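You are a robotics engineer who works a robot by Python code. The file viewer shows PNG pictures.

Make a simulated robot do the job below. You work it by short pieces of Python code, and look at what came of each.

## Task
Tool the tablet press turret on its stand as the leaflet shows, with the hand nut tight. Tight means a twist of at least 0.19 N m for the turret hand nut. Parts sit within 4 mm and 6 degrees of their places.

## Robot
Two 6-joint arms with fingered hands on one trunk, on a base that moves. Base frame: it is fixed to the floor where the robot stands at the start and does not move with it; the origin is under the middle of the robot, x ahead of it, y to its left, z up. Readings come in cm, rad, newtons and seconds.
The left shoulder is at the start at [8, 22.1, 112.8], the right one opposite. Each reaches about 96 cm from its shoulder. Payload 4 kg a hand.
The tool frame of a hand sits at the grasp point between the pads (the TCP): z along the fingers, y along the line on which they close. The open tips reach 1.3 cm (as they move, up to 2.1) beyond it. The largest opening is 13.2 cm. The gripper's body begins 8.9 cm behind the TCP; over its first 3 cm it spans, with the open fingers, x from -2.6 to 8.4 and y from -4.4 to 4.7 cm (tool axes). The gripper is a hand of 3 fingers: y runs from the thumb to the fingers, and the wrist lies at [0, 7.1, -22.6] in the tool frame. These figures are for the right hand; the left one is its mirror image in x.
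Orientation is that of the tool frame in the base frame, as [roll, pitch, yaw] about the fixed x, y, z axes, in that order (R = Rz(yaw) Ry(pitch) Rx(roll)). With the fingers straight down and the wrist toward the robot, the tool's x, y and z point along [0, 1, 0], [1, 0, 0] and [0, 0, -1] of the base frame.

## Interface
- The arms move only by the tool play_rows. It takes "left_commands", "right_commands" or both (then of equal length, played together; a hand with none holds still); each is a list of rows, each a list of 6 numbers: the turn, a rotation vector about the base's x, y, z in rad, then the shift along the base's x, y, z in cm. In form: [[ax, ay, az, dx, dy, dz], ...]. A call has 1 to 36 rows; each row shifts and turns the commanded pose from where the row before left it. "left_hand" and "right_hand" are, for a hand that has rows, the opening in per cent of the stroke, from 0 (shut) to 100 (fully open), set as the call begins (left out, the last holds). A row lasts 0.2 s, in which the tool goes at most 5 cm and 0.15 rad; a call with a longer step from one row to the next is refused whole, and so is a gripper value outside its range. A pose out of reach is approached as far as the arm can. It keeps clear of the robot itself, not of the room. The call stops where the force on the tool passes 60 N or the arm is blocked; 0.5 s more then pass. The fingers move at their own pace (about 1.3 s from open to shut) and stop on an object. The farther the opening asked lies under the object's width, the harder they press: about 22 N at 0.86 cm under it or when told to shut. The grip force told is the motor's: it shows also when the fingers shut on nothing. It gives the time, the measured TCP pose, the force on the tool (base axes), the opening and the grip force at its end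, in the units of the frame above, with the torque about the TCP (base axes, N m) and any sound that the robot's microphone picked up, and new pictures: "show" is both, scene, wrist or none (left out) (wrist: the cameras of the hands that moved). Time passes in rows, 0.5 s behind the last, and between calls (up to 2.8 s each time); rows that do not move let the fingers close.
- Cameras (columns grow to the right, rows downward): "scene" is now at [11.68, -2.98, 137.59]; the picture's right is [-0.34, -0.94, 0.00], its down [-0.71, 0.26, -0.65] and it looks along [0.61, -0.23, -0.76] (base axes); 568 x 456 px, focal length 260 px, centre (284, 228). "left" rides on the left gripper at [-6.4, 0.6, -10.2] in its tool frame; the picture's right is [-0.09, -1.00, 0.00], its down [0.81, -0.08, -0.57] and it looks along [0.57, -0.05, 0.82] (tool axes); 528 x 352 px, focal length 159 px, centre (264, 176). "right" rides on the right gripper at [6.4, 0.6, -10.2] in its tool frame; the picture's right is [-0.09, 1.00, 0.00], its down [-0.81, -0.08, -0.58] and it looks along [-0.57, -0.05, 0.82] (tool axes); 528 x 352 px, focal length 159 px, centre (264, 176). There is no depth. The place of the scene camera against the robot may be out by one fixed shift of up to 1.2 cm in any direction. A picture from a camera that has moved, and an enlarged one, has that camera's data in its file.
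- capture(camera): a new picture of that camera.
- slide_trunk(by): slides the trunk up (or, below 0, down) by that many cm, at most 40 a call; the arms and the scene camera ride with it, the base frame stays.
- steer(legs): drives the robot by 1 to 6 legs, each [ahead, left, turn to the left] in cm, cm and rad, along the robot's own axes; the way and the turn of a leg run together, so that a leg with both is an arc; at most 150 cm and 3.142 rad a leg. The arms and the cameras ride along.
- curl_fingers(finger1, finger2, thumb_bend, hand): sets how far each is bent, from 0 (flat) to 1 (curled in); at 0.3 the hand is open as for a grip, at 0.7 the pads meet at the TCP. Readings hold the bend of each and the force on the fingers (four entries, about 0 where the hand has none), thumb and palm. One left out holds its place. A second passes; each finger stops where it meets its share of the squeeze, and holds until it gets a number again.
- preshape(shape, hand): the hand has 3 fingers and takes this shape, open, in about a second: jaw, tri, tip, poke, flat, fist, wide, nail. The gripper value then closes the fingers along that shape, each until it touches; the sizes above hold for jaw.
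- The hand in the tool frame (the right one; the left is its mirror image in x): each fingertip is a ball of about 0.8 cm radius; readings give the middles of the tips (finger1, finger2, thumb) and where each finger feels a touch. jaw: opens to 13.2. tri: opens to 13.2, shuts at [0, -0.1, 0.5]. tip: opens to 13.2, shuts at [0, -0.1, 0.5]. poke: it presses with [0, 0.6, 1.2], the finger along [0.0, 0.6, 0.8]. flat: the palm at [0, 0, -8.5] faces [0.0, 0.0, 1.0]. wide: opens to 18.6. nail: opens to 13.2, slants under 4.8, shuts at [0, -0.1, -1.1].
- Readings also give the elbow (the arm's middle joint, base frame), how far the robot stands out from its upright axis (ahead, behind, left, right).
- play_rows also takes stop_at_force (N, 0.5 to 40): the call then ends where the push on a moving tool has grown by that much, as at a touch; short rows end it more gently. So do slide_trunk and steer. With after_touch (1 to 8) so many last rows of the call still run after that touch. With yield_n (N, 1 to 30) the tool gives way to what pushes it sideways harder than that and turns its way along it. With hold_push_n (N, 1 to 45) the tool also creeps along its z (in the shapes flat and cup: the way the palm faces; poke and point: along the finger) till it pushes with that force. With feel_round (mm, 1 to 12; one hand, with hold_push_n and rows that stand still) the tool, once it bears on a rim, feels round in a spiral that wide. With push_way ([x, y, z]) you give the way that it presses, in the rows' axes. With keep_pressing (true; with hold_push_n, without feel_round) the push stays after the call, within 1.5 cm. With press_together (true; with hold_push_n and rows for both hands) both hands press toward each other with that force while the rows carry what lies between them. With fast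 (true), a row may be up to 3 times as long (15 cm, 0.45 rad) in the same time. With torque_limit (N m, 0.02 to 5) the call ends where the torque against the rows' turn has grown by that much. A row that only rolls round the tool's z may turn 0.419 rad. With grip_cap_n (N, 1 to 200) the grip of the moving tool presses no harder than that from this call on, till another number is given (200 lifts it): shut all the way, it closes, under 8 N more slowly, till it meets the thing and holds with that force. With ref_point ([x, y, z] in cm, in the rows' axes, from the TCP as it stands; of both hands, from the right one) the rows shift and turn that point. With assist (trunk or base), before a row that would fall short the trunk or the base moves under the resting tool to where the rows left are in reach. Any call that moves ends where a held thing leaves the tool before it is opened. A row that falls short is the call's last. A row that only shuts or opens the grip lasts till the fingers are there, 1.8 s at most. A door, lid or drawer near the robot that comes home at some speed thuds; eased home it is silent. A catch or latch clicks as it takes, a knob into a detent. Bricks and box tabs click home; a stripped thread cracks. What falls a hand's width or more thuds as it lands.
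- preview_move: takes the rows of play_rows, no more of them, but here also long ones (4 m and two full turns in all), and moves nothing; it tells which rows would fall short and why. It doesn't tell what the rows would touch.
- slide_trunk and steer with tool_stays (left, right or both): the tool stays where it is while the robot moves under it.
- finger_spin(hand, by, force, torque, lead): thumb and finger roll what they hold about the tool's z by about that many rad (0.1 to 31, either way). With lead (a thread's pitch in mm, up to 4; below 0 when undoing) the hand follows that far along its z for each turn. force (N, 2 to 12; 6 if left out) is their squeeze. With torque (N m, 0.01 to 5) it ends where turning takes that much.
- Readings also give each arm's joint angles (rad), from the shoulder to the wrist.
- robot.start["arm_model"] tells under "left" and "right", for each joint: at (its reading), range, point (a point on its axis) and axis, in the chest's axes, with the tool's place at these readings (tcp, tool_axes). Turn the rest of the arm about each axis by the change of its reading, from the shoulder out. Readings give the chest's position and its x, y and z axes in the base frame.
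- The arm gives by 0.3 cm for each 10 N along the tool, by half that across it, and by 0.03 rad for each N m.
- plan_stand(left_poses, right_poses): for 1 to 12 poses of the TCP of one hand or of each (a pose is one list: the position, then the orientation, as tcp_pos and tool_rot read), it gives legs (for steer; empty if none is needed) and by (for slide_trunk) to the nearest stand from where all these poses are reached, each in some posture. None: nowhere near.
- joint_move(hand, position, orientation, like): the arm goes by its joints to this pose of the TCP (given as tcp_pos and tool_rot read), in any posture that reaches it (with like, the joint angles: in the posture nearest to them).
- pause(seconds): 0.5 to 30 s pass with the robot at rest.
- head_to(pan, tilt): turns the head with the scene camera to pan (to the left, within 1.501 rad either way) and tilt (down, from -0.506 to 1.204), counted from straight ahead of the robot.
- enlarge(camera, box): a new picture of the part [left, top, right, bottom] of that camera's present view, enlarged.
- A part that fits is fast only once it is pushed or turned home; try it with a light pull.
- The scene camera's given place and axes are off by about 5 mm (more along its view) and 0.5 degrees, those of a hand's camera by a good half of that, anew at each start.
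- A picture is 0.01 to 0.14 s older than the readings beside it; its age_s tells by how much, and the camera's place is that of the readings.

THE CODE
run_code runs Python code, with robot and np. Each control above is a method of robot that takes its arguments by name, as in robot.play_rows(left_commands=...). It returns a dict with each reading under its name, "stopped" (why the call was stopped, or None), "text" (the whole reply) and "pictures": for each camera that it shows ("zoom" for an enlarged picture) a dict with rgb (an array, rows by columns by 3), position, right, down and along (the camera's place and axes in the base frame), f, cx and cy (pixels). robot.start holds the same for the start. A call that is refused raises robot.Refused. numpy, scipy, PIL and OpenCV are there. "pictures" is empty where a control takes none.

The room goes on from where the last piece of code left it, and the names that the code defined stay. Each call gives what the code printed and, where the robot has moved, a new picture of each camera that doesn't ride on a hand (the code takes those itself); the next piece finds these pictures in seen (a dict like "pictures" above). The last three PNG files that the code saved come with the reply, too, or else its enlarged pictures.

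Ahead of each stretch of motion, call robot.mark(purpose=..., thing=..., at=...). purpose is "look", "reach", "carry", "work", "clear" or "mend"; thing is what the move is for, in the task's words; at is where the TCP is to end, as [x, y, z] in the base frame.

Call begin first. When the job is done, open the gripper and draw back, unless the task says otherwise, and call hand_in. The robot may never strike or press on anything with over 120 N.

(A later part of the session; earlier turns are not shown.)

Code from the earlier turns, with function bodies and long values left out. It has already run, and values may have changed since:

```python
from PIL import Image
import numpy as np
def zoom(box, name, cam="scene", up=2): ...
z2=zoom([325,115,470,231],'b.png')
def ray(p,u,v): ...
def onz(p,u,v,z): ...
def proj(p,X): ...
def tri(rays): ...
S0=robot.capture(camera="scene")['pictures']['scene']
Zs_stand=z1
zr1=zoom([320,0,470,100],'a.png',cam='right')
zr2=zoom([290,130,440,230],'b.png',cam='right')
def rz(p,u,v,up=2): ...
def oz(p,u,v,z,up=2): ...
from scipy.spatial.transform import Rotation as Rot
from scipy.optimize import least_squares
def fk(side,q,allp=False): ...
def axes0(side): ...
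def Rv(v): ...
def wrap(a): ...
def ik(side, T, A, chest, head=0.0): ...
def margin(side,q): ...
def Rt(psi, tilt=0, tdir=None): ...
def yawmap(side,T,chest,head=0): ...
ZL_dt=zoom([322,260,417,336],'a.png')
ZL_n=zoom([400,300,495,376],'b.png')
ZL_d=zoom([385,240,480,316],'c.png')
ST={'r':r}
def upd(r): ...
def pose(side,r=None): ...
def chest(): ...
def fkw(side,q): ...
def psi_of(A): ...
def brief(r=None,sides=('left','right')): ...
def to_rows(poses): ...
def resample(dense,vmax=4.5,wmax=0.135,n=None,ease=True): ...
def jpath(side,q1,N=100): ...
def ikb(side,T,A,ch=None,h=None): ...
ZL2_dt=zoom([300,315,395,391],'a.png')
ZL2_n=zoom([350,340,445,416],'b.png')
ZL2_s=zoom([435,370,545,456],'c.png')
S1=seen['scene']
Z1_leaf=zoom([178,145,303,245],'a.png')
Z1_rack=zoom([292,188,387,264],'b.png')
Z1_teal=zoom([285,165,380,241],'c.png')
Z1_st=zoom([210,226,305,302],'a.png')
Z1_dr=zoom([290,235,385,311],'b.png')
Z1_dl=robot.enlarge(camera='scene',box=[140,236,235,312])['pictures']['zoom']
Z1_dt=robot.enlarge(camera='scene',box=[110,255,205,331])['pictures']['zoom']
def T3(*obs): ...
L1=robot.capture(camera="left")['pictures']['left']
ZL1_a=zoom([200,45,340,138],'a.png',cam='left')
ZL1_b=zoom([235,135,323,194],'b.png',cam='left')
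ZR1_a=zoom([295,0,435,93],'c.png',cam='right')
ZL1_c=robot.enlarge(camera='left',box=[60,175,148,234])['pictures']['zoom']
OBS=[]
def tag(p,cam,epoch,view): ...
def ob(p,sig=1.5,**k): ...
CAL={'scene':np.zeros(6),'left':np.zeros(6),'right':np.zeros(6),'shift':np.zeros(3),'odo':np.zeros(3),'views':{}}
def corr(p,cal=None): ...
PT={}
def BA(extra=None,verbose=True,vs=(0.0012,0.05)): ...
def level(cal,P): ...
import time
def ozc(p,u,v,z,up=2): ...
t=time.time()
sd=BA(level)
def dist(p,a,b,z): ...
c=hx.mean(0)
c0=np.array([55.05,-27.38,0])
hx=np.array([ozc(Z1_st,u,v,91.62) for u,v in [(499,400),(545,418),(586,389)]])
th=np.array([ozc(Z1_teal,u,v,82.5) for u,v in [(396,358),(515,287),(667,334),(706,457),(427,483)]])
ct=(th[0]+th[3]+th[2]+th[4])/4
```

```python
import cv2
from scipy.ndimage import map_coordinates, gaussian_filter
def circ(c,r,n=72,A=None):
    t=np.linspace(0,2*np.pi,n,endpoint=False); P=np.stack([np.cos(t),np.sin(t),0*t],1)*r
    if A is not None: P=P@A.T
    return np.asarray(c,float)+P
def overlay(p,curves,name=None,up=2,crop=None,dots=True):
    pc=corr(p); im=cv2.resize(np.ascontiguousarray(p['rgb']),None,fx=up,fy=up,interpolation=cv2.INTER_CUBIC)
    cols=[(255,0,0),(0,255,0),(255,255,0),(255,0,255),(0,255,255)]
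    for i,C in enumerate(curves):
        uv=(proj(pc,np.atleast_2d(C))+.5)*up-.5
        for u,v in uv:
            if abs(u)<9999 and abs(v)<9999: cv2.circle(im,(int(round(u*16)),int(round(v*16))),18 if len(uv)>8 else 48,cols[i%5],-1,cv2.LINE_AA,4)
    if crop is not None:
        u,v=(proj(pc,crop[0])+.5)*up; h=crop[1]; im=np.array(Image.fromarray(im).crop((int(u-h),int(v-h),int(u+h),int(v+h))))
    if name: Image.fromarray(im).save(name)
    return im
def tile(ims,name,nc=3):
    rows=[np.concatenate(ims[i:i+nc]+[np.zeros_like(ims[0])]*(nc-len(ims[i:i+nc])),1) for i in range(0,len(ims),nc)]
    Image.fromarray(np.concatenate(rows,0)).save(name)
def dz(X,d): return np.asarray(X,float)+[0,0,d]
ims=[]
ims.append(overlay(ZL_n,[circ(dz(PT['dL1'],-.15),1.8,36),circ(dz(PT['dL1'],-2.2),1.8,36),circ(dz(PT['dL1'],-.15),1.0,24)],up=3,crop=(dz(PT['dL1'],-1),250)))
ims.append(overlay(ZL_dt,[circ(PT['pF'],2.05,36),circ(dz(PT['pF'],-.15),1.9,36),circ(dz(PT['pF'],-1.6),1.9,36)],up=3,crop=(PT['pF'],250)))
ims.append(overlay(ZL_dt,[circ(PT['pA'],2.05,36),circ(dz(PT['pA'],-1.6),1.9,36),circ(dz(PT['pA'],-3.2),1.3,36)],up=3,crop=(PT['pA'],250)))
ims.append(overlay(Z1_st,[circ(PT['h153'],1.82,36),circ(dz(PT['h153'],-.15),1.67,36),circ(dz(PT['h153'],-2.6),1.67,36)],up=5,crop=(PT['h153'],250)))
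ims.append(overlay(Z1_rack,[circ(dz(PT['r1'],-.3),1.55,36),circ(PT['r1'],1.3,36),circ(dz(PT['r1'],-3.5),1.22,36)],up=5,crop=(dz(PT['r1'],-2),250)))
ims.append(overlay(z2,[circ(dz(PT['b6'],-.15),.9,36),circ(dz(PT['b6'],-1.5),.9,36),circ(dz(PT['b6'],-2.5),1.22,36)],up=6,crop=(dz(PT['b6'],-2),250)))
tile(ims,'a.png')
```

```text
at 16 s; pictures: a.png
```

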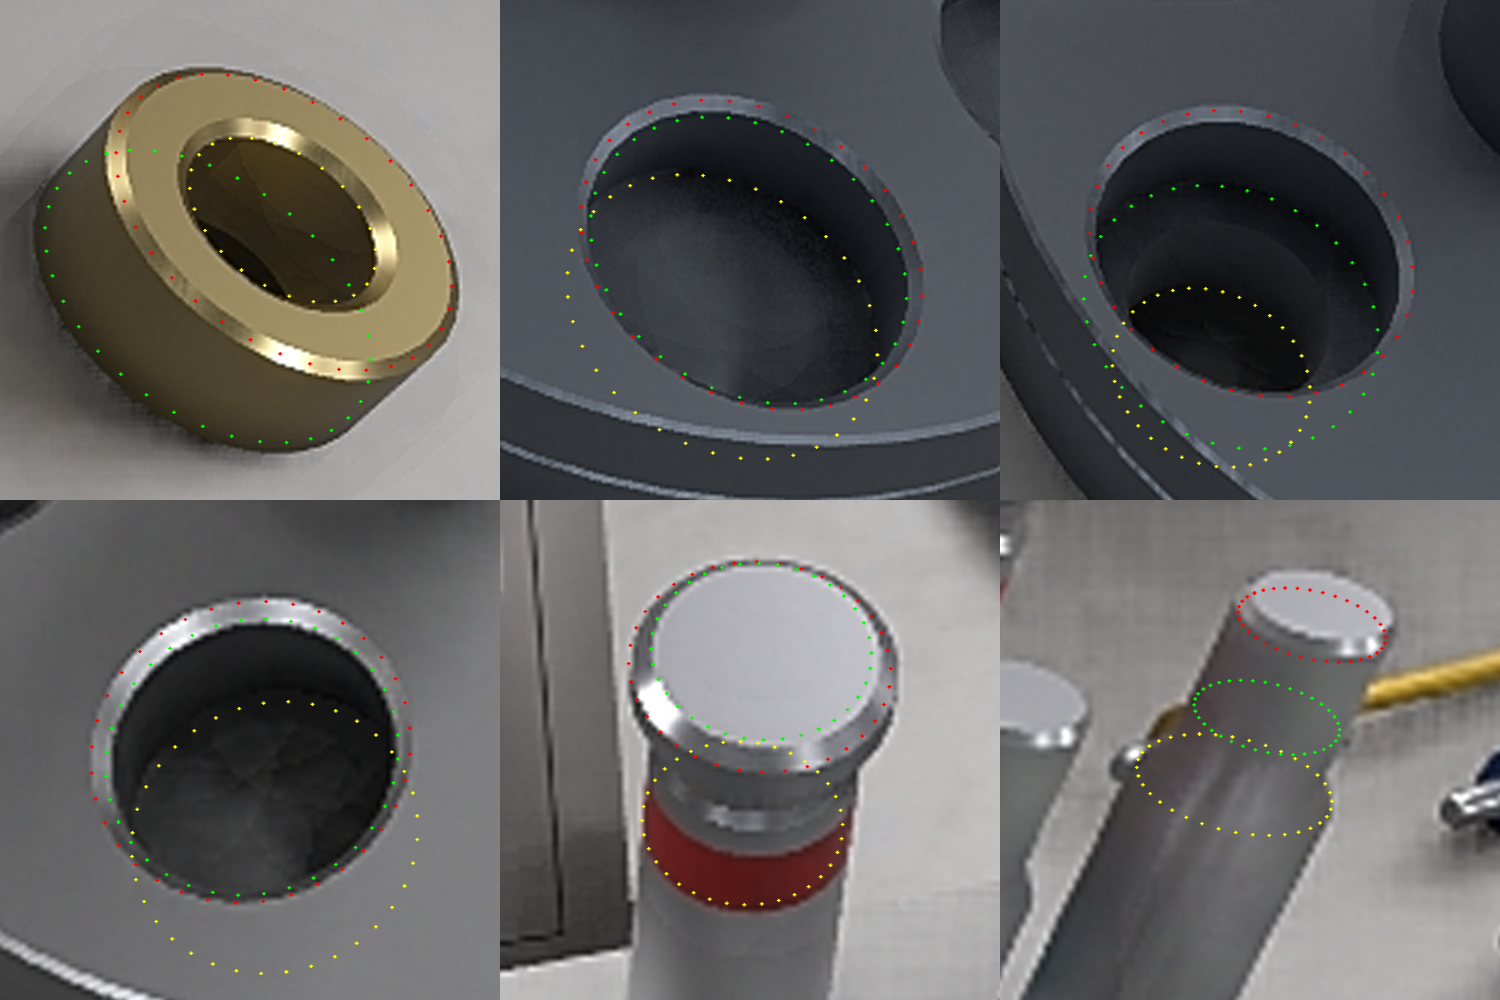

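```python
TL,AL=pose('left')
def intool(p,u,v,T,A,x=0,up=2):
    o,d=rz(corr(p),u,v,up); o=A.T@(o-T); d=A.T@d; return (o+d*(x-o[0])/d[0]).round(2)
print(ST['r']['left_fingertips'],ST['r']['left_bend'])
zf=zoom([285,145,435,300],'a.png',cam='left'); tag(zf,'left',1,'L1')
tips=np.array(ST['r']['left_fingertips'])@AL.T+TL
gr=[np.array([[0,y,z] for y in np.arange(-9,9.1,.25)])@AL.T+TL for z in range(-8,2)]
gr2=np.array([[0,y,z] for y in range(-9,10) for z in np.arange(-8,1.1,.25)])@AL.T+TL
overlay(zf,[tips,np.concatenate(gr),gr2],'a.png',up=3)
overlay(tag(L1,'left',1,'L1'),[tips],'b.png',up=2)
for uv in [(628,342),(660,372),(752,432),(750,630)]: print(intool(L1,*uv,TL,AL))
```

```text
[[-1.24, 3.47, 0.65], [1.22, 3.44, 0.55], [0.02, -3.68, 0.37]] [0.54, 0.54, 0.54]
[ 0.   -3.69  0.1 ]
[ 0.   -4.35 -1.68]
[ 0.   -6.16 -4.18]
[ 0.   -3.49 -8.59]
at 16 s; pictures: a.png, b.png
```

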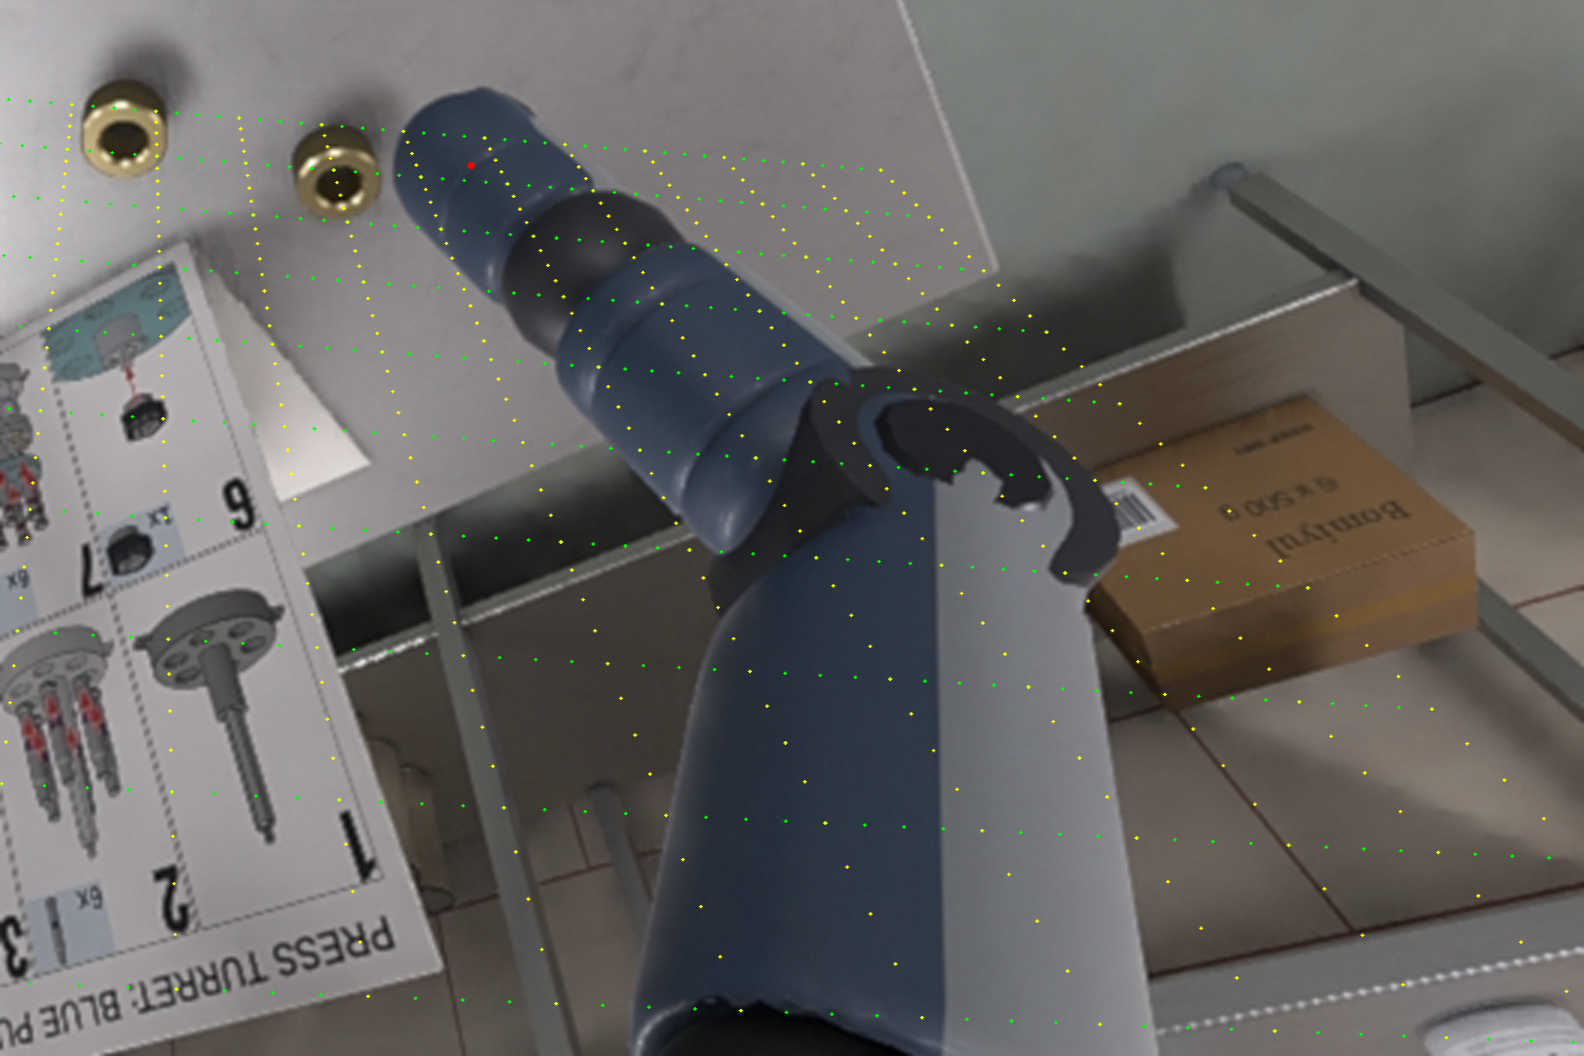

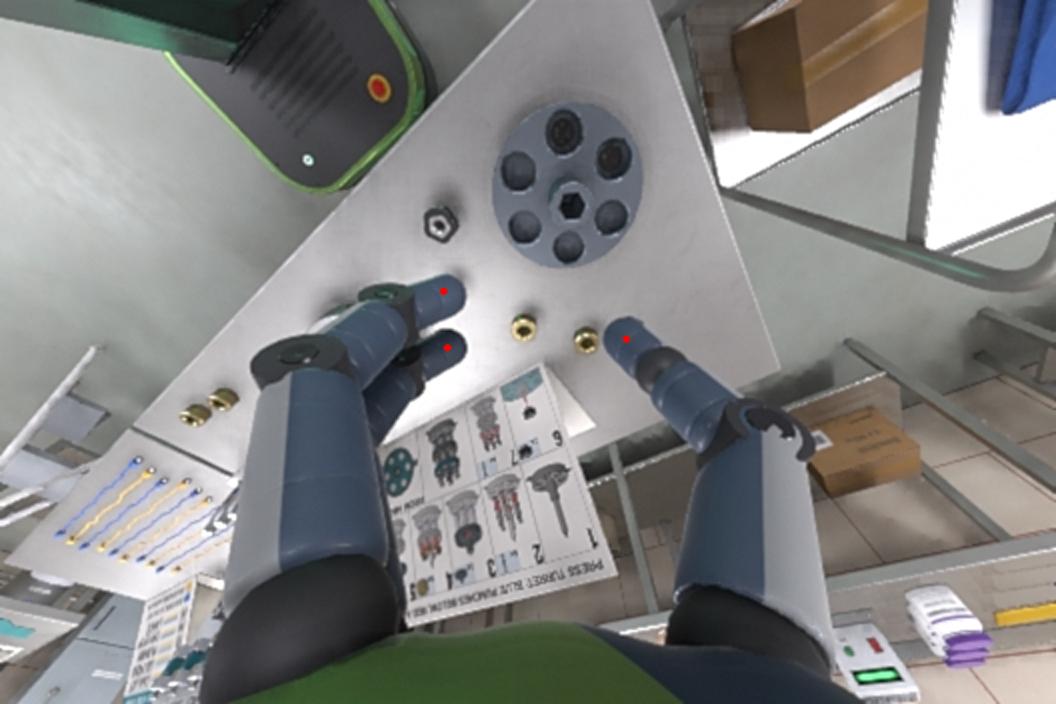

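```python
C0=np.array([55.05,-27.38]); RH=5.8; TH0=33.9
def hole(rho): 
    a=np.radians(rho-34+TH0); return C0+RH*np.array([np.cos(a),np.sin(a)])
def handpts(side,op,q=None):
    sx=1 if side=='right' else -1; yt=op/2+0.9; P=[]
    def seg(a,b,ra,rb,n):
        for t in np.linspace(0,1,n): P.append(list(np.array(a)*(1-t)+np.array(b)*t)+[ra*(1-t)+rb*t])
    k=4.6+0.33*op
    for x,s in ((1.22,1),(-1.22,1),(0,-1)):
        seg((x,s*yt,.5),(x,s*(yt+.9),-1.6),.85,1.0,5); seg((x,s*(yt+.9),-1.6),(x,s*max(k,yt),-4.3),1.0,1.3,5); seg((x,s*max(k,yt),-4.3),(x,s*3.5,-9),1.3,1.4,6)
    for x in (-1.8,0,1.8):
        for y in np.linspace(-3.6,3.7,6):
            for z in (-9.5,-11,-12.8): P.append([x,y,z,1.0])
    seg((sx*3.5,.6,-11.5),(sx*6.4,.6,-11),2,2.2,3)
    seg((0,1.5,-16.5),(0,7.1,-22.6),4.2,5.5,4)
    return np.array(P)
WORLD={}
def setcyl(n,xy,r,top): WORLD[n]=(np.array(xy[:2],float),r,top)
setcyl('thread',C0,.6,106.85); setcyl('hex',C0,1.4,105.3); setcyl('collar',C0,2.2,91.7); setcyl('stand',C0,9,84)
for i in range(1,7):
    setcyl('b%d'%i,PT['b%d'%i],.95,94.2); setcyl('b%db'%i,PT['b%d'%i],1.27,92.2); setcyl('r%d'%i,PT['r%d'%i],1.6,94.2)
for n in ('dL1','dL2','dL3','dR1','dR2','dR3'): setcyl(n,PT[n],1.91,82.7)
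setcyl('nut',PT['nut'],2.2,82.6); setcyl('dt',PT['hub'],8.2,83.8); setcyl('dthub',PT['hub'],2.1,89.4); setcyl('teal',[83.1,-61.43],8.4,82.5); setcyl('tealhub',[83.1,-61.43],2.15,85.1)
def boxd(P,c,A,h):
    d=np.abs((P-c)@A)-h; return np.linalg.norm(np.maximum(d,0),axis=1)+np.minimum(d.max(1),0)
ARK=Rv([0,0,np.radians(3.9)]); ALF=ARK@Rv([0,np.radians(18),0])
def clear(P,skip=()):
    out={}
    for n,(c,r,top) in WORLD.items():
        if n in skip: continue
        dr=np.linalg.norm(P[:,:2]-c,axis=1)-r; dh=P[:,2]-top
        out[n]=(np.where((dr>0)&(dh>0),np.hypot(dr,dh),np.maximum(dr,dh))-P[:,3]).min()
    if 'rack' not in skip: out['rack']=(boxd(P[:,:3],np.array([65.3,-59.7,82.3]),ARK,np.array([5.9,16,2]))-P[:,3]).min()
    out['leaf']=(boxd(P[:,:3],np.array([72.2,-25,80.3])+ALF@[0.3,0,16],ALF,np.array([.4,21,16]))-P[:,3]).min()
    if 'table' not in skip: out['table']=(P[:,2]-P[:,3]-80.26).min()
    return out
def check(side,poses,op,held=None,skip=(),hskip=(),ch=None,show=True):
    H=handpts(side,op); best={}; mg=[]; qs=[]
    for i,(T,A) in enumerate(poses):
        P=np.c_[H[:,:3]@A.T+T,H[:,3]]
        q=ikb(side,T,A,ch)
        if q is None: mg.append(-9); continue
        mg.append(margin(side,q)); qs.append(q)
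        _,_,J=fkw(side,q)
        if ch is not None: J=J+np.array(ch)-chest()[0]
        P=np.r_[P,[list(J[3]*(1-t)+J[5]*t)+[6] for t in np.linspace(0,1,7)]]
        for n,d in clear(P,skip).items():
            if d<best.get(n,(99,))[0]: best[n]=(d,i)
        if held is not None:
            for n,d in clear(np.c_[held[:,:3]@A.T+T,held[:,3]],tuple(skip)+tuple(hskip)).items():
                if d<best.get('h:'+n,(99,))[0]: best['h:'+n]=(d,i)
    qs=np.array(qs); jump=np.abs(np.diff(qs,axis=0)).max() if len(qs)>1 else 0
    if show: print(side,'n',len(poses),'margin %.2f@%d'%(min(mg),np.argmin(mg)),'jump %.2f'%jump,[(n,round(float(d),2),i) for n,(d,i) in sorted(best.items(),key=lambda k:k[1][0])[:6]])
    return min(mg),jump,best
def q_of(side,T,psi,ch=None):
    q=ikb(side,T,Rt(psi),ch); return None if q is None else (q.round(2).tolist(),round(float(margin(side,q)),2))
for hgt in (144.65,150):
  ch=[3.42,-29.57,hgt]; print('chest',hgt)
  for s,T,psi in [('right',[62,-72,106],204),('right',[63.1,-72.9,93.5],204),('right',[*hole(34),94],280),('right',[*hole(34),99],280),('right',[*hole(334),99],244),('right',[*hole(274),99],184),('right',[*hole(214),99],135),('right',[62,-57,100],140),
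                ('left',[61.4,-47,93.5],170),('left',[61.7,-52,93.5],170),('left',[*hole(94),99],184),('left',[*hole(154),99],230),('right',[83.1,-61.4,83.5],184),('right',[*C0,112],225),('right',[*hole(34),119],230),('right',[*hole(214),119],230),('left',[*C0,116],190)]:
    print(s,np.round(T,1),psi,q_of(s,T,psi,ch))
```

```text
chest 144.65
right [ 62 -72 106] 204 ([0.49, 0.45, 0.0, 1.72, 0.53, -1.67, 2.43], 0.34)
right [ 63.1 -72.9  93.5] 204 ([0.5, 0.38, 0.0, 1.44, 0.54, -1.38, 2.25], 0.63)
right [ 59.9 -24.1  94. ] 280 ([-0.38, 0.45, 0.0, 1.35, 0.68, -1.61, 1.88], 0.4)
right [ 59.9 -24.1  99. ] 280 ([-0.38, 0.48, 0.0, 1.45, 0.69, -1.71, 1.96], 0.3)
right [ 60.3 -29.9  99. ] 244 ([-0.32, 0.33, 0.0, 1.68, 0.48, -1.49, 2.44], 0.52)
right [ 55.4 -33.2  99. ] 184 ([-0.44, 0.16, 0.0, 1.92, -0.24, -1.42, -2.81], 0.19)
right [ 50.2 -30.6  99. ] 135 ([-0.65, 0.19, 0.0, 1.87, -0.73, -1.87, -2.0], 0.14)
right [ 62 -57 100] 140 ([0.02, 0.27, 0.0, 1.8, -0.42, -1.5, -2.56], 0.45)
left [ 61.4 -47.   93.5] 170 ([-0.73, 0.58, 0.0, 1.13, -0.38, -1.11, -2.53], 0.47)
left [ 61.7 -52.   93.5] 170 ([-0.79, 0.71, 0.0, 0.9, -0.44, -1.04, -2.42], 0.58)
left [ 54.7 -21.6  99. ] 184 ([-0.39, 0.11, 0.0, 1.98, -0.28, -1.45, -2.75], 0.25)
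left [ 49.8 -24.8  99. ] 230 ([-0.59, 0.16, 0.0, 1.93, -0.74, -1.89, -1.99], 0.12)
right [ 83.1 -61.4  83.5] 184 None
right [ 55.  -27.4 112. ] 225 ([-0.45, 0.39, 0.0, 2.02, 0.21, -1.74, 2.92], 0.08)
right [ 59.9 -24.1 119. ] 230 ([-0.46, 0.64, 0.0, 1.84, 0.27, -1.82, 2.89], 0.11)
right [ 50.2 -30.6 119. ] 230 ([-0.42, 0.44, 0.0, 2.25, 0.31, -2.02, 2.93], -0.02)
left [ 55.  -27.4 116. ] 190 ([-0.52, 0.46, 0.0, 2.07, -0.45, -1.92, -2.74], 0.09)
chest 150
right [ 62 -72 106] 204 ([0.49, 0.39, 0.0, 1.64, 0.53, -1.55, 2.36], 0.45)
right [ 63.1 -72.9  93.5] 204 ([0.5, 0.37, 0.0, 1.3, 0.56, -1.25, 2.17], 0.76)
right [ 59.9 -24.1  94. ] 280 ([-0.38, 0.44, 0.0, 1.2, 0.68, -1.49, 1.78], 0.52)
right [ 59.9 -24.1  99. ] 280 ([-0.38, 0.45, 0.0, 1.34, 0.68, -1.6, 1.87], 0.41)
right [ 60.3 -29.9  99. ] 244 ([-0.32, 0.3, 0.0, 1.57, 0.49, -1.36, 2.37], 0.63)
right [ 55.4 -33.2  99. ] 184 ([-0.44, 0.11, 0.0, 1.82, -0.25, -1.28, -2.77], 0.23)
right [ 50.2 -30.6  99. ] 135 ([-0.65, 0.15, 0.0, 1.77, -0.71, -1.75, -1.9], 0.25)
right [ 62 -57 100] 140 ([0.02, 0.22, 0.0, 1.7, -0.43, -1.37, -2.5], 0.51)
left [ 61.4 -47.   93.5] 170 ([-0.73, 0.59, 0.0, 0.95, -0.42, -0.96, -2.46], 0.55)
left [ 61.7 -52.   93.5] 170 ([-0.79, 0.76, 0.0, 0.65, -0.5, -0.87, -2.32], 0.62)
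left [ 54.7 -21.6  99. ] 184 ([-0.39, 0.06, 0.0, 1.87, -0.29, -1.3, -2.71], 0.29)
left [ 49.8 -24.8  99. ] 230 ([-0.59, 0.11, 0.0, 1.82, -0.71, -1.77, -1.89], 0.24)
right [ 83.1 -61.4  83.5] 184 None
right [ 55.  -27.4 112. ] 225 ([-0.45, 0.3, 0.0, 1.97, 0.21, -1.6, 2.9], 0.11)
right [ 59.9 -24.1 119. ] 230 ([-0.46, 0.54, 0.0, 1.82, 0.26, -1.7, 2.86], 0.15)
right [ 50.2 -30.6 119. ] 230 ([-0.42, 0.32, 0.0, 2.22, 0.3, -1.88, 2.88], 0.12)
left [ 55.  -27.4 116. ] 190 ([-0.52, 0.36, 0.0, 2.03, -0.43, -1.79, -2.68], 0.21)
at 16 s; pictures: none, as the robot has not moved
```

```python
def eul(A): return Rot.from_matrix(A).as_euler('xyz').tolist()
Tg=[62.6,-72.9,104]; Ag=Rt(204); qg=ikb('right',Tg,Ag)
robot.mark(purpose="reach", thing="blue punch", at=Tg)
try:
    r=upd(robot.joint_move(hand='right',position=Tg,orientation=eul(Ag),like=qg.tolist())); brief()
except robot.Refused as e: print('refused',e)
```

```text
t 23.9 stopped None chest [3.35, -29.33, 144.8]
  left [ 48.87   6.79 112.19] psi 232.3 z [-0.003 -0.    -1.   ] F [-0.3, -0.3, 0.5] M [0.0, -0.02, 0.01] open 5.26 grip 0.1 q [0.243, 0.218, 0.0, 2.314, -0.435, -1.916, -2.758]
  right [ 62.62 -72.99 103.96] psi 204.1 z [ 0.003  0.    -1.   ] F [0.5, -0.5, 0.5] M [0.01, 0.02, 0.0] open 13.2 grip 0.0 q [0.506, 0.443, 0.0, 1.662, 0.539, -1.621, 2.384]
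at 24 s; pictures: scene
```

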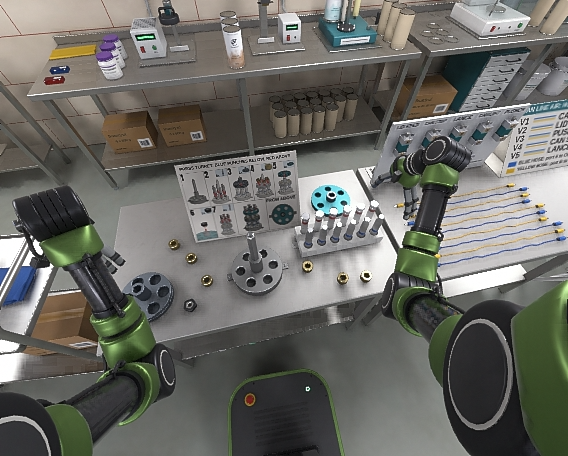

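```python
VIEW=[0]
def snap(cam):
    p=robot.capture(camera=cam)['pictures'][cam]; return tag(p,cam,1,'%s@%.1f'%(cam[0],ST['r']['clock']))
FULL={}
def full(cam):
    k=(cam,ST['r']['clock'])
    if k not in FULL: FULL[k]=snap(cam)
    return FULL[k]
def zat(cam,X,mag=6):
    p=full(cam); u,v=proj(corr(p),X); H,W=p['rgb'].shape[:2]; w,h=W/mag,H/mag
    l=int(round(min(max(u-w/2,0),W-w))); t=int(round(min(max(v-h/2,0),H-h)))
    z=robot.enlarge(camera=cam,box=[l,t,min(W,l+int(round(w))),min(H,t+int(round(h)))])['pictures']['zoom']
    tag(z,cam,1,p['view'])
    if cam!='scene': z['tcp']=pose(cam)
    return z
R2=full('right')
allp=np.array([PT[n] for n in PT])
overlay(R2,[allp[i:i+8] for i in range(0,len(allp),8)],'a.png',up=3)
ZR2_a=zat('right',(PT['b5']+PT['r5'])/2,3)
overlay(ZR2_a,[np.array([PT['b%d'%i] for i in range(1,7)]),np.array([PT['r%d'%i] for i in range(1,7)])],'b.png')
```

```text
at 24 s; pictures: a.png, b.png
```

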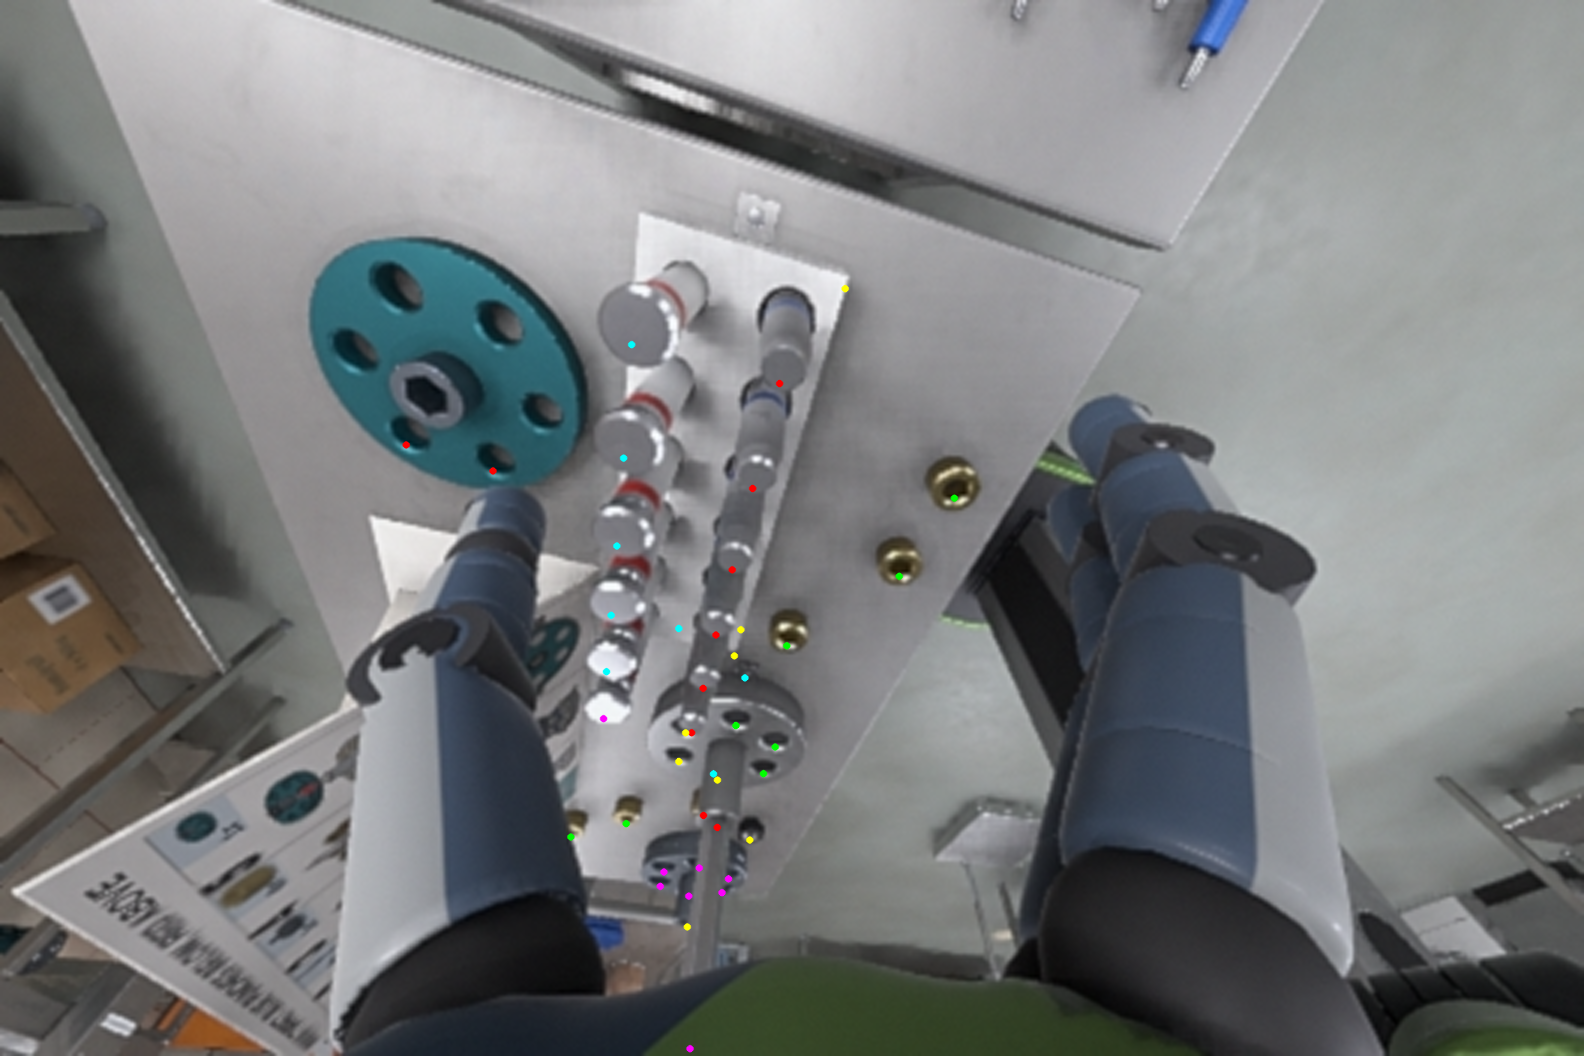

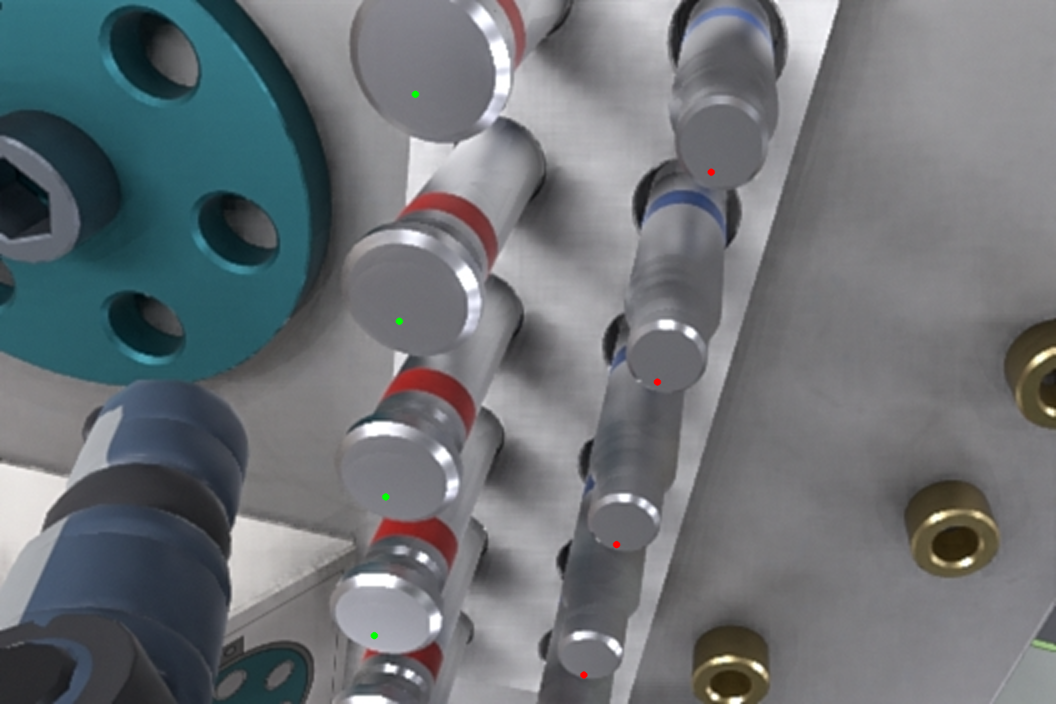

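```python
def grads(p,s=1.0):
    k='_g%.1f'%s
    if k not in p:
        im=np.sqrt(p['rgb'].astype(float)+10)
        p[k]=(np.stack([gaussian_filter(im[...,c],s,order=(0,1)) for c in range(3)],-1),np.stack([gaussian_filter(im[...,c],s,order=(1,0)) for c in range(3)],-1))
    return p[k]
def escore(p,uv,nr,s=1.0,cap=0.5):
    gx,gy=grads(p,s); sh=uv.shape[:-1]; c=[uv[...,1].ravel(),uv[...,0].ravel()]; t=0
    for k in range(3):
        a=map_coordinates(gx[...,k],c,order=1,cval=0).reshape(sh); b=map_coordinates(gy[...,k],c,order=1,cval=0).reshape(sh)
        t=t+(a*nr[...,0]+b*nr[...,1])**2
    g=np.sqrt(t/3); return g/(g+cap)
def curve2d(pc,C):
    uv=proj(pc,C); t=np.roll(uv,-1,0)-np.roll(uv,1,0); n=np.stack([t[:,1],-t[:,0]],1); return uv,n/np.linalg.norm(n,axis=1,keepdims=True)
SHAPE={'b':[(0,.8),(-.15,.95)],'r':[(0,1.32),(-.28,1.59)],'h':[(0,1.85),(-.2,1.65)],'d':[(0,1.72),(-.17,1.9),(0,1.17),(-.17,1.0)],'p':[(0,2.1),(-.15,1.96)],'t':[(0,1.52),(-.2,1.33)],'post':[(0,.5),(-.1,.6)],'nut':[(0,.75),(-.15,.6)],'hub':[(0,2.0),(-.12,2.12)]}
def shape_of(n): return SHAPE[n] if n in SHAPE else SHAPE.get(n[0])
def fit2d(p,X,shape,rng=12,off=(0,0),s=1.0):
    pc=corr(p); cs=[curve2d(pc,circ(dz(X,h),r,48)) for h,r in shape]
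    uv=np.concatenate([c[0] for c in cs]); nr=np.concatenate([c[1] for c in cs])
    best=np.array(off,float)
    for R_,st in ((rng,1.0),(1.0,.2)):
        g=np.arange(-R_,R_+1e-6,st); D=np.stack(np.meshgrid(g,g),-1).reshape(-1,2)+best
        sc=escore(p,uv[None]+D[:,None],nr[None],s).mean(1); best=D[sc.argmax()]
    return proj(pc,X)+best,best,sc.max()
def show_fit(p,X,shape,d,h=110):
    pc=corr(p); uvs=[proj(pc,circ(dz(X,hh),r,24))+d for hh,r in shape]; c=proj(pc,X)+d
    ext=max(np.abs(u-c).max() for u in uvs)*1.35; up=h/ext
    M=np.array([[up,0,h-c[0]*up],[0,up,h-c[1]*up]]); im=cv2.warpAffine(p['rgb'],M,(2*h,2*h),flags=cv2.INTER_CUBIC)
    for u in np.concatenate(uvs):
        q=(u-c)*up+h; cv2.circle(im,(int(q[0]*16),int(q[1]*16)),14,(255,0,0),-1,cv2.LINE_AA,4)
    return im
def label(im,t): cv2.putText(im,t,(2,14),cv2.FONT_HERSHEY_SIMPLEX,.5,(255,255,0),1,cv2.LINE_AA); return im
# refit all manual picks by edges
ims=[];NEW={}
for i,(n,p,u,v,sg) in enumerate(OBS):
    sh=shape_of(n)
    if sh is None or p['view'] not in ('S1','L1','R1','SL2'): continue
    off=np.array([u,v])-proj(corr(p),PT[n]); uv,d,sc=fit2d(p,PT[n],sh,2,off); NEW[i]=uv
    ims.append(label(show_fit(p,PT[n],sh,d,80),'%d %s %.1f'%(i,n,np.linalg.norm(uv-[u,v]))))
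tile(ims,'a.png',10)
ZR2_b=zat('right',PT['collar'],4); ZR2_c=zat('right',[83,-61.4,83],4); ZR2_d=zat('right',PT['dR2'],4); ZR2_e=zat('right',(PT['b6']+PT['r6'])/2,4)
overlay(ZR2_b,[],'b.png'); overlay(ZR2_e,[],'c.png')
```

```text
at 24 s; pictures: a.png, b.png, c.png
```

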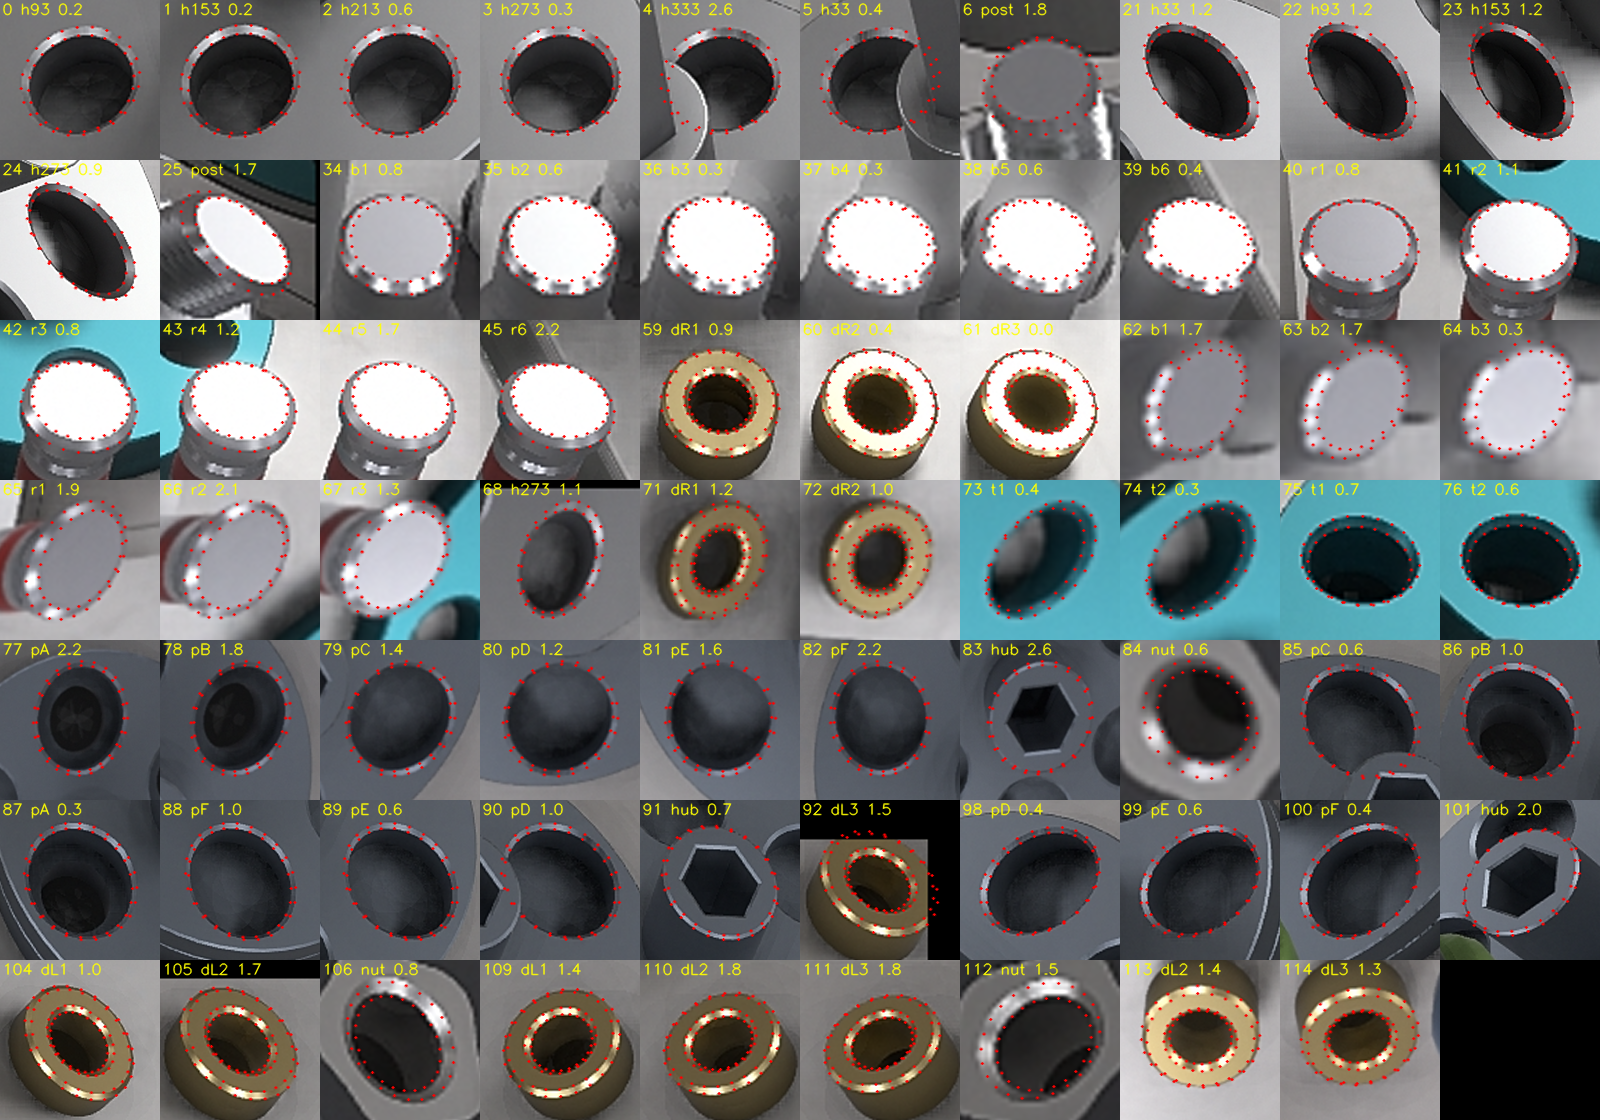

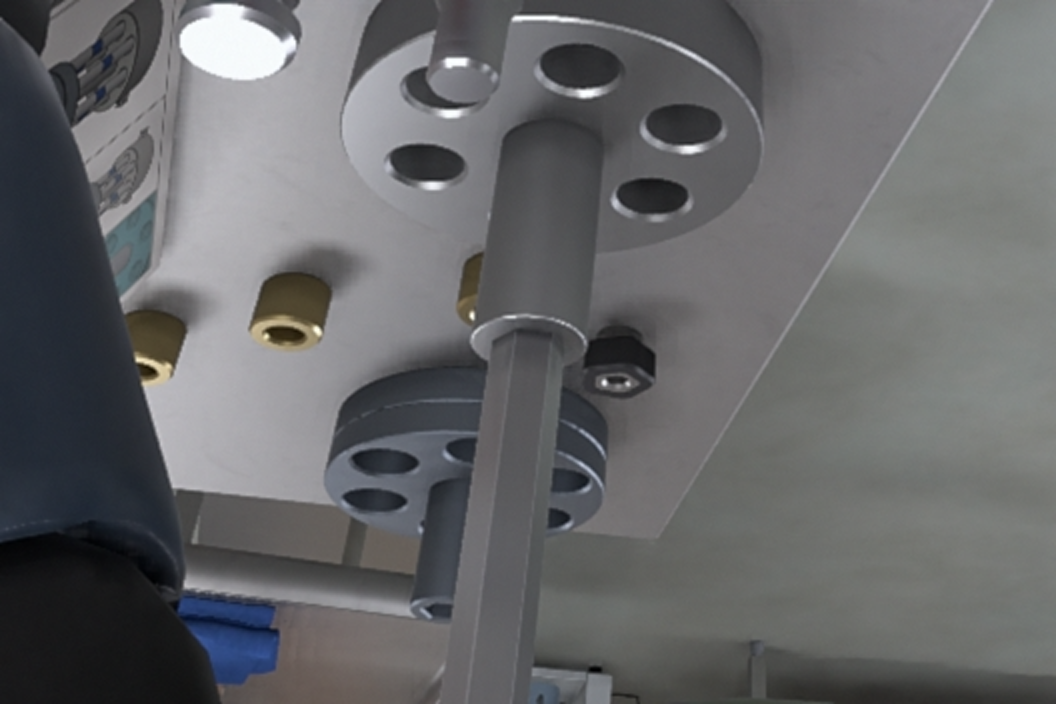

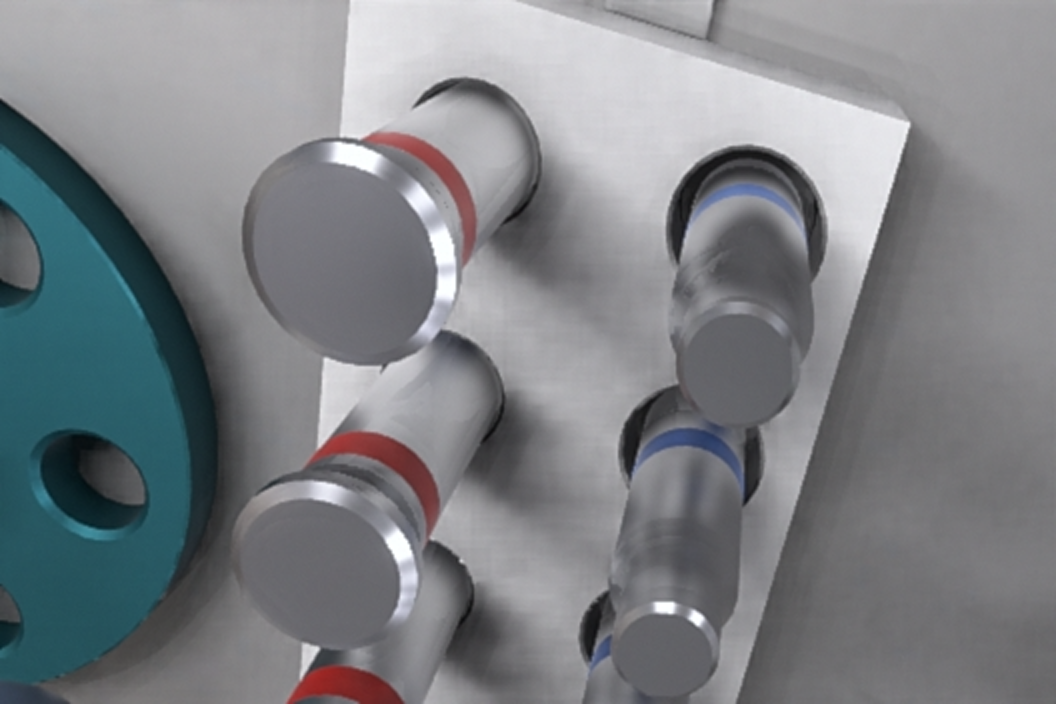

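```python
for i,uv in NEW.items():
    n,p,u,v,sg=OBS[i]
    if n not in('post','hub') and i not in (4,): OBS[i]=(n,p,uv[0],uv[1],0.6)
OBS[4]=(OBS[4][0],OBS[4][1],NEW[4][0],NEW[4][1],1.0)
def obe(p,sig=0.7,rng=3,**k):
    ims=[]
    for n,(u,v) in k.items():
        uv=np.array([(u+.5)/2-.5,(v+.5)/2-.5]); sh=shape_of(n)
        if sh is not None:
            uv,d,sc=fit2d(p,PT[n],sh,rng,uv-proj(corr(p),PT[n])); ims.append(label(show_fit(p,PT[n],sh,d,80),n))
        OBS.append((n,p,uv[0],uv[1],sig))
    return ims
ims=obe(ZR2_e,b6=(738,370),b5=(665,655),r6=(342,263),r5=(320,570),k2=(910,122))
ims+=obe(ZR2_a,b4=(623,524),b3=(590,657),r4=(393,477),r3=(381,619),dR2=(953,540),dR1=(731,682),t2=(146,327))
ims+=obe(ZR2_b,h273=(580,72),h213=(683,129),h153=(652,200),h33=(426,166),b1=(463,81),r1=(233,50),dL2=(287,333),nut=(618,382),collar=(528,342),pC=(375,501),pD=(385,461))
tile(ims,'a.png',8)
def level(cal,P):
    out=[]
    for g in (['h33','h93','h153','h213','h273','h333'],['b1','b2','b3','b4','b5','b6'],['r1','r2','r3','r4','r5','r6'],['dL1','dL2','dL3','dR1','dR2','dR3'],['pA','pB','pC','pD','pE','pF'],['t1','t2'],['k1','k2'],['sL','sR','sK']):
        z=np.array([P[n][2] for n in g]); out+=list((z-z.mean())/0.02)
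    H=np.array([P[n] for n in ['h33','h93','h153','h213','h273','h333']]); c=H.mean(0)
    out+=list((P['post']-c)[:2]/0.02)+list((P['collar']-c)[:2]/0.03)
    w=(H[:,0]-c[0]+1j*(H[:,1]-c[1]))*np.exp(-1j*np.pi/3*np.arange(6)); w=w-w.mean(); out+=list(w.real/.01)+list(w.imag/.01)
    c=np.mean([P[n] for n in ['pA','pB','pC','pD','pE','pF']],0); out+=list((P['hub']-c)[:2]/0.02)
    return np.array(out)
VS={'scene':(0.0012,0.06),'left':(0.001,0.03),'right':(0.001,0.03)}
def BA(extra=level,verbose=True,it=6):
    names=sorted({o[0] for o in OBS}); vc={o[1]['view']:o[1]['cam'] for o in OBS}; views=sorted(vc); ni={n:i for i,n in enumerate(names)}
    pics={id(o[1]):o[1] for o in OBS}; grp={k:[o for o in OBS if id(o[1])==k] for k in pics}
    nc=24+6*len(views)
    def unpack(x):
        return {'scene':x[0:6],'left':x[6:12],'right':x[12:18],'shift':x[18:21],'odo':x[21:24],'views':{v:x[24+6*i:30+6*i] for i,v in enumerate(views)}},x[nc:].reshape(-1,3)
    sg=np.r_[[.007]*3,.4,.4,.8,[.004]*3,.25,.25,.4,[.004]*3,.25,.25,.4,[.6]*3,.5,.5,.005,np.concatenate([[VS[vc[v]][0]]*3+[VS[vc[v]][1]]*3 for v in views])]
    x=np.r_[CAL['scene'],CAL['left'],CAL['right'],CAL['shift'],CAL['odo'],np.concatenate([CAL['views'].get(v,np.zeros(6)) for v in views]),np.concatenate([PT[n] for n in names])]
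    for _ in range(it):
        cal,X=unpack(x); Js=[];rs=[];info=[]
        for k,p in pics.items():
            g=grp[k]; gi=np.array([ni[o[0]] for o in g]); uv=np.array([o[2:4] for o in g]); s=np.array([o[4] for o in g])[:,None]
            pc=corr(p,cal); p0=proj(pc,X[gi]); e=(p0-uv)/s; w=(1/np.sqrt(1+(e**2).sum(1)/6))[:,None]**.5/s
            J=np.zeros((len(g),2,len(x))); b={'scene':0,'left':6,'right':12}[p['cam']]; vi=24+6*views.index(p['view'])
            for j in list(range(b,b+6))+list(range(vi,vi+6))+(list(range(18,21)) if p['cam']=='scene' else [])+(list(range(21,24)) if p['epoch']==0 else []):
                x[j]+=1e-5; J[:,:,j]=(proj(corr(p,cal),X[gi])-p0)/1e-5*w; x[j]-=1e-5
            for a in range(3):
                d=(proj(pc,X[gi]+np.eye(3)[a]*1e-4)-p0)/1e-4*w
                for m in range(len(g)): J[m,:,nc+3*gi[m]+a]=d[m]
            Js.append(J.reshape(-1,len(x))); rs.append(((p0-uv)*w).ravel()); info+=[(p['view'],o[0],ee) for o,ee in zip(g,e)]
        J=np.zeros((nc,len(x))); J[:,:nc]=np.diag(1/sg); Js.append(J); rs.append(x[:nc]/sg)
        P=dict(zip(names,X)); e0=extra(cal,P); J=np.zeros((len(e0),len(x)))
        for j in list(range(6,18))+list(range(nc,len(x))):
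            x[j]+=1e-5; J[:,j]=(extra(cal,P)-e0)/1e-5; x[j]-=1e-5
        Js.append(J); rs.append(e0)
        J=np.concatenate(Js); rr=np.concatenate(rs); Hm=J.T@J+np.eye(len(x))*1e-4; x=x-np.linalg.solve(Hm,J.T@rr)
    cal,X=unpack(x); CAL.update(cal); PT.update(dict(zip(names,X))); csd,Xsd=unpack(np.sqrt(np.diag(np.linalg.inv(Hm))))
    if verbose:
        for k in ('scene','left','right','shift'): print(k,cal[k].round(4),'+-',csd[k].round(3))
        print('chi2',round(rr@rr),len(rr)-len(x),'outliers',[(v,n,e.round(1).tolist()) for v,n,e in info if np.abs(e).max()>3])
    return dict(zip(names,Xsd))
np.set_printoptions(suppress=True,linewidth=200)
t=time.time(); sd=BA(); print(time.time()-t)
for n in ['b1','b2','b3','b4','b5','b6','r1','r6','post','collar','h33','dR1','dL1','hub','t1']: print(n,PT[n].round(2),sd[n].round(2))
print({k:v.round(4).tolist() for k,v in CAL['views'].items()})
```

```text
scene [0.0031 0.0025 0.0062 0.479  0.0251 0.6839] +- [0.001 0.002 0.002 0.14  0.272 0.298]
left [ 0.0007 -0.0011 -0.0002 -0.1165  0.0841 -0.0082] +- [0.003 0.003 0.003 0.166 0.184 0.219]
right [ 0.0034  0.0005 -0.002   0.001   0.0731  0.2537] +- [0.001 0.002 0.002 0.092 0.149 0.194]
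shift [-0.4236 -0.1456 -0.0627] +- [0.177 0.187 0.402]
chi2 62 205 outliers []
0.6857683658599854
b1 [ 61.32 -47.22  93.94] [0.08 0.08 0.23]
b2 [ 61.66 -52.36  93.94] [0.08 0.08 0.23]
b3 [ 62.01 -57.58  93.94] [0.08 0.07 0.23]
b4 [ 62.37 -62.78  93.94] [0.08 0.08 0.23]
b5 [ 62.7  -67.98  93.94] [0.07 0.07 0.23]
b6 [ 63.03 -73.18  93.94] [0.08 0.07 0.23]
r1 [ 67.32 -46.81  93.98] [0.09 0.09 0.23]
r6 [ 69.03 -72.74  93.98] [0.08 0.08 0.23]
post [ 54.99 -27.55 106.59] [0.1  0.09 0.23]
collar [ 55.   -27.57  91.33] [0.1  0.09 0.24]
h33 [ 59.83 -24.3   83.6 ] [0.11 0.1  0.24]
dR1 [ 53.72 -45.65  82.4 ] [0.08 0.07 0.24]
dL1 [53.74 -9.56 82.41] [0.13 0.11 0.24]
hub [50.71 10.32 89.01] [0.17 0.15 0.24]
t1 [ 86.05 -56.74  82.23] [0.14 0.12 0.25]
{'L1': [-0.0, 0.0001, -0.0, -0.0001, -0.0019, 0.0007], 'R0': [0.0004, 0.0002, 0.0001, -0.0015, 0.0044, -0.0039], 'R1': [-0.0003, -0.0003, -0.0001, 0.0025, -0.0042, 0.0043], 'S0': [-0.0007, -0.001, 0.0005, -0.0056, -0.0266, 0.0068], 'S1': [0.0006, 0.0004, -0.0001, -0.0077, 0.0142, 0.0231], 'SL': [-0.0001, 0.0002, -0.0007, -0.0171, 0.0046, -0.0049], 'SL2': [-0.0003, 0.0003, -0.0, 0.0262, 0.0064, -0.0256], 'r@23.9': [0.0, -0.0001, 0.0001, 0.0002, 0.0021, -0.001]}
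at 24 s; pictures: a.png
```

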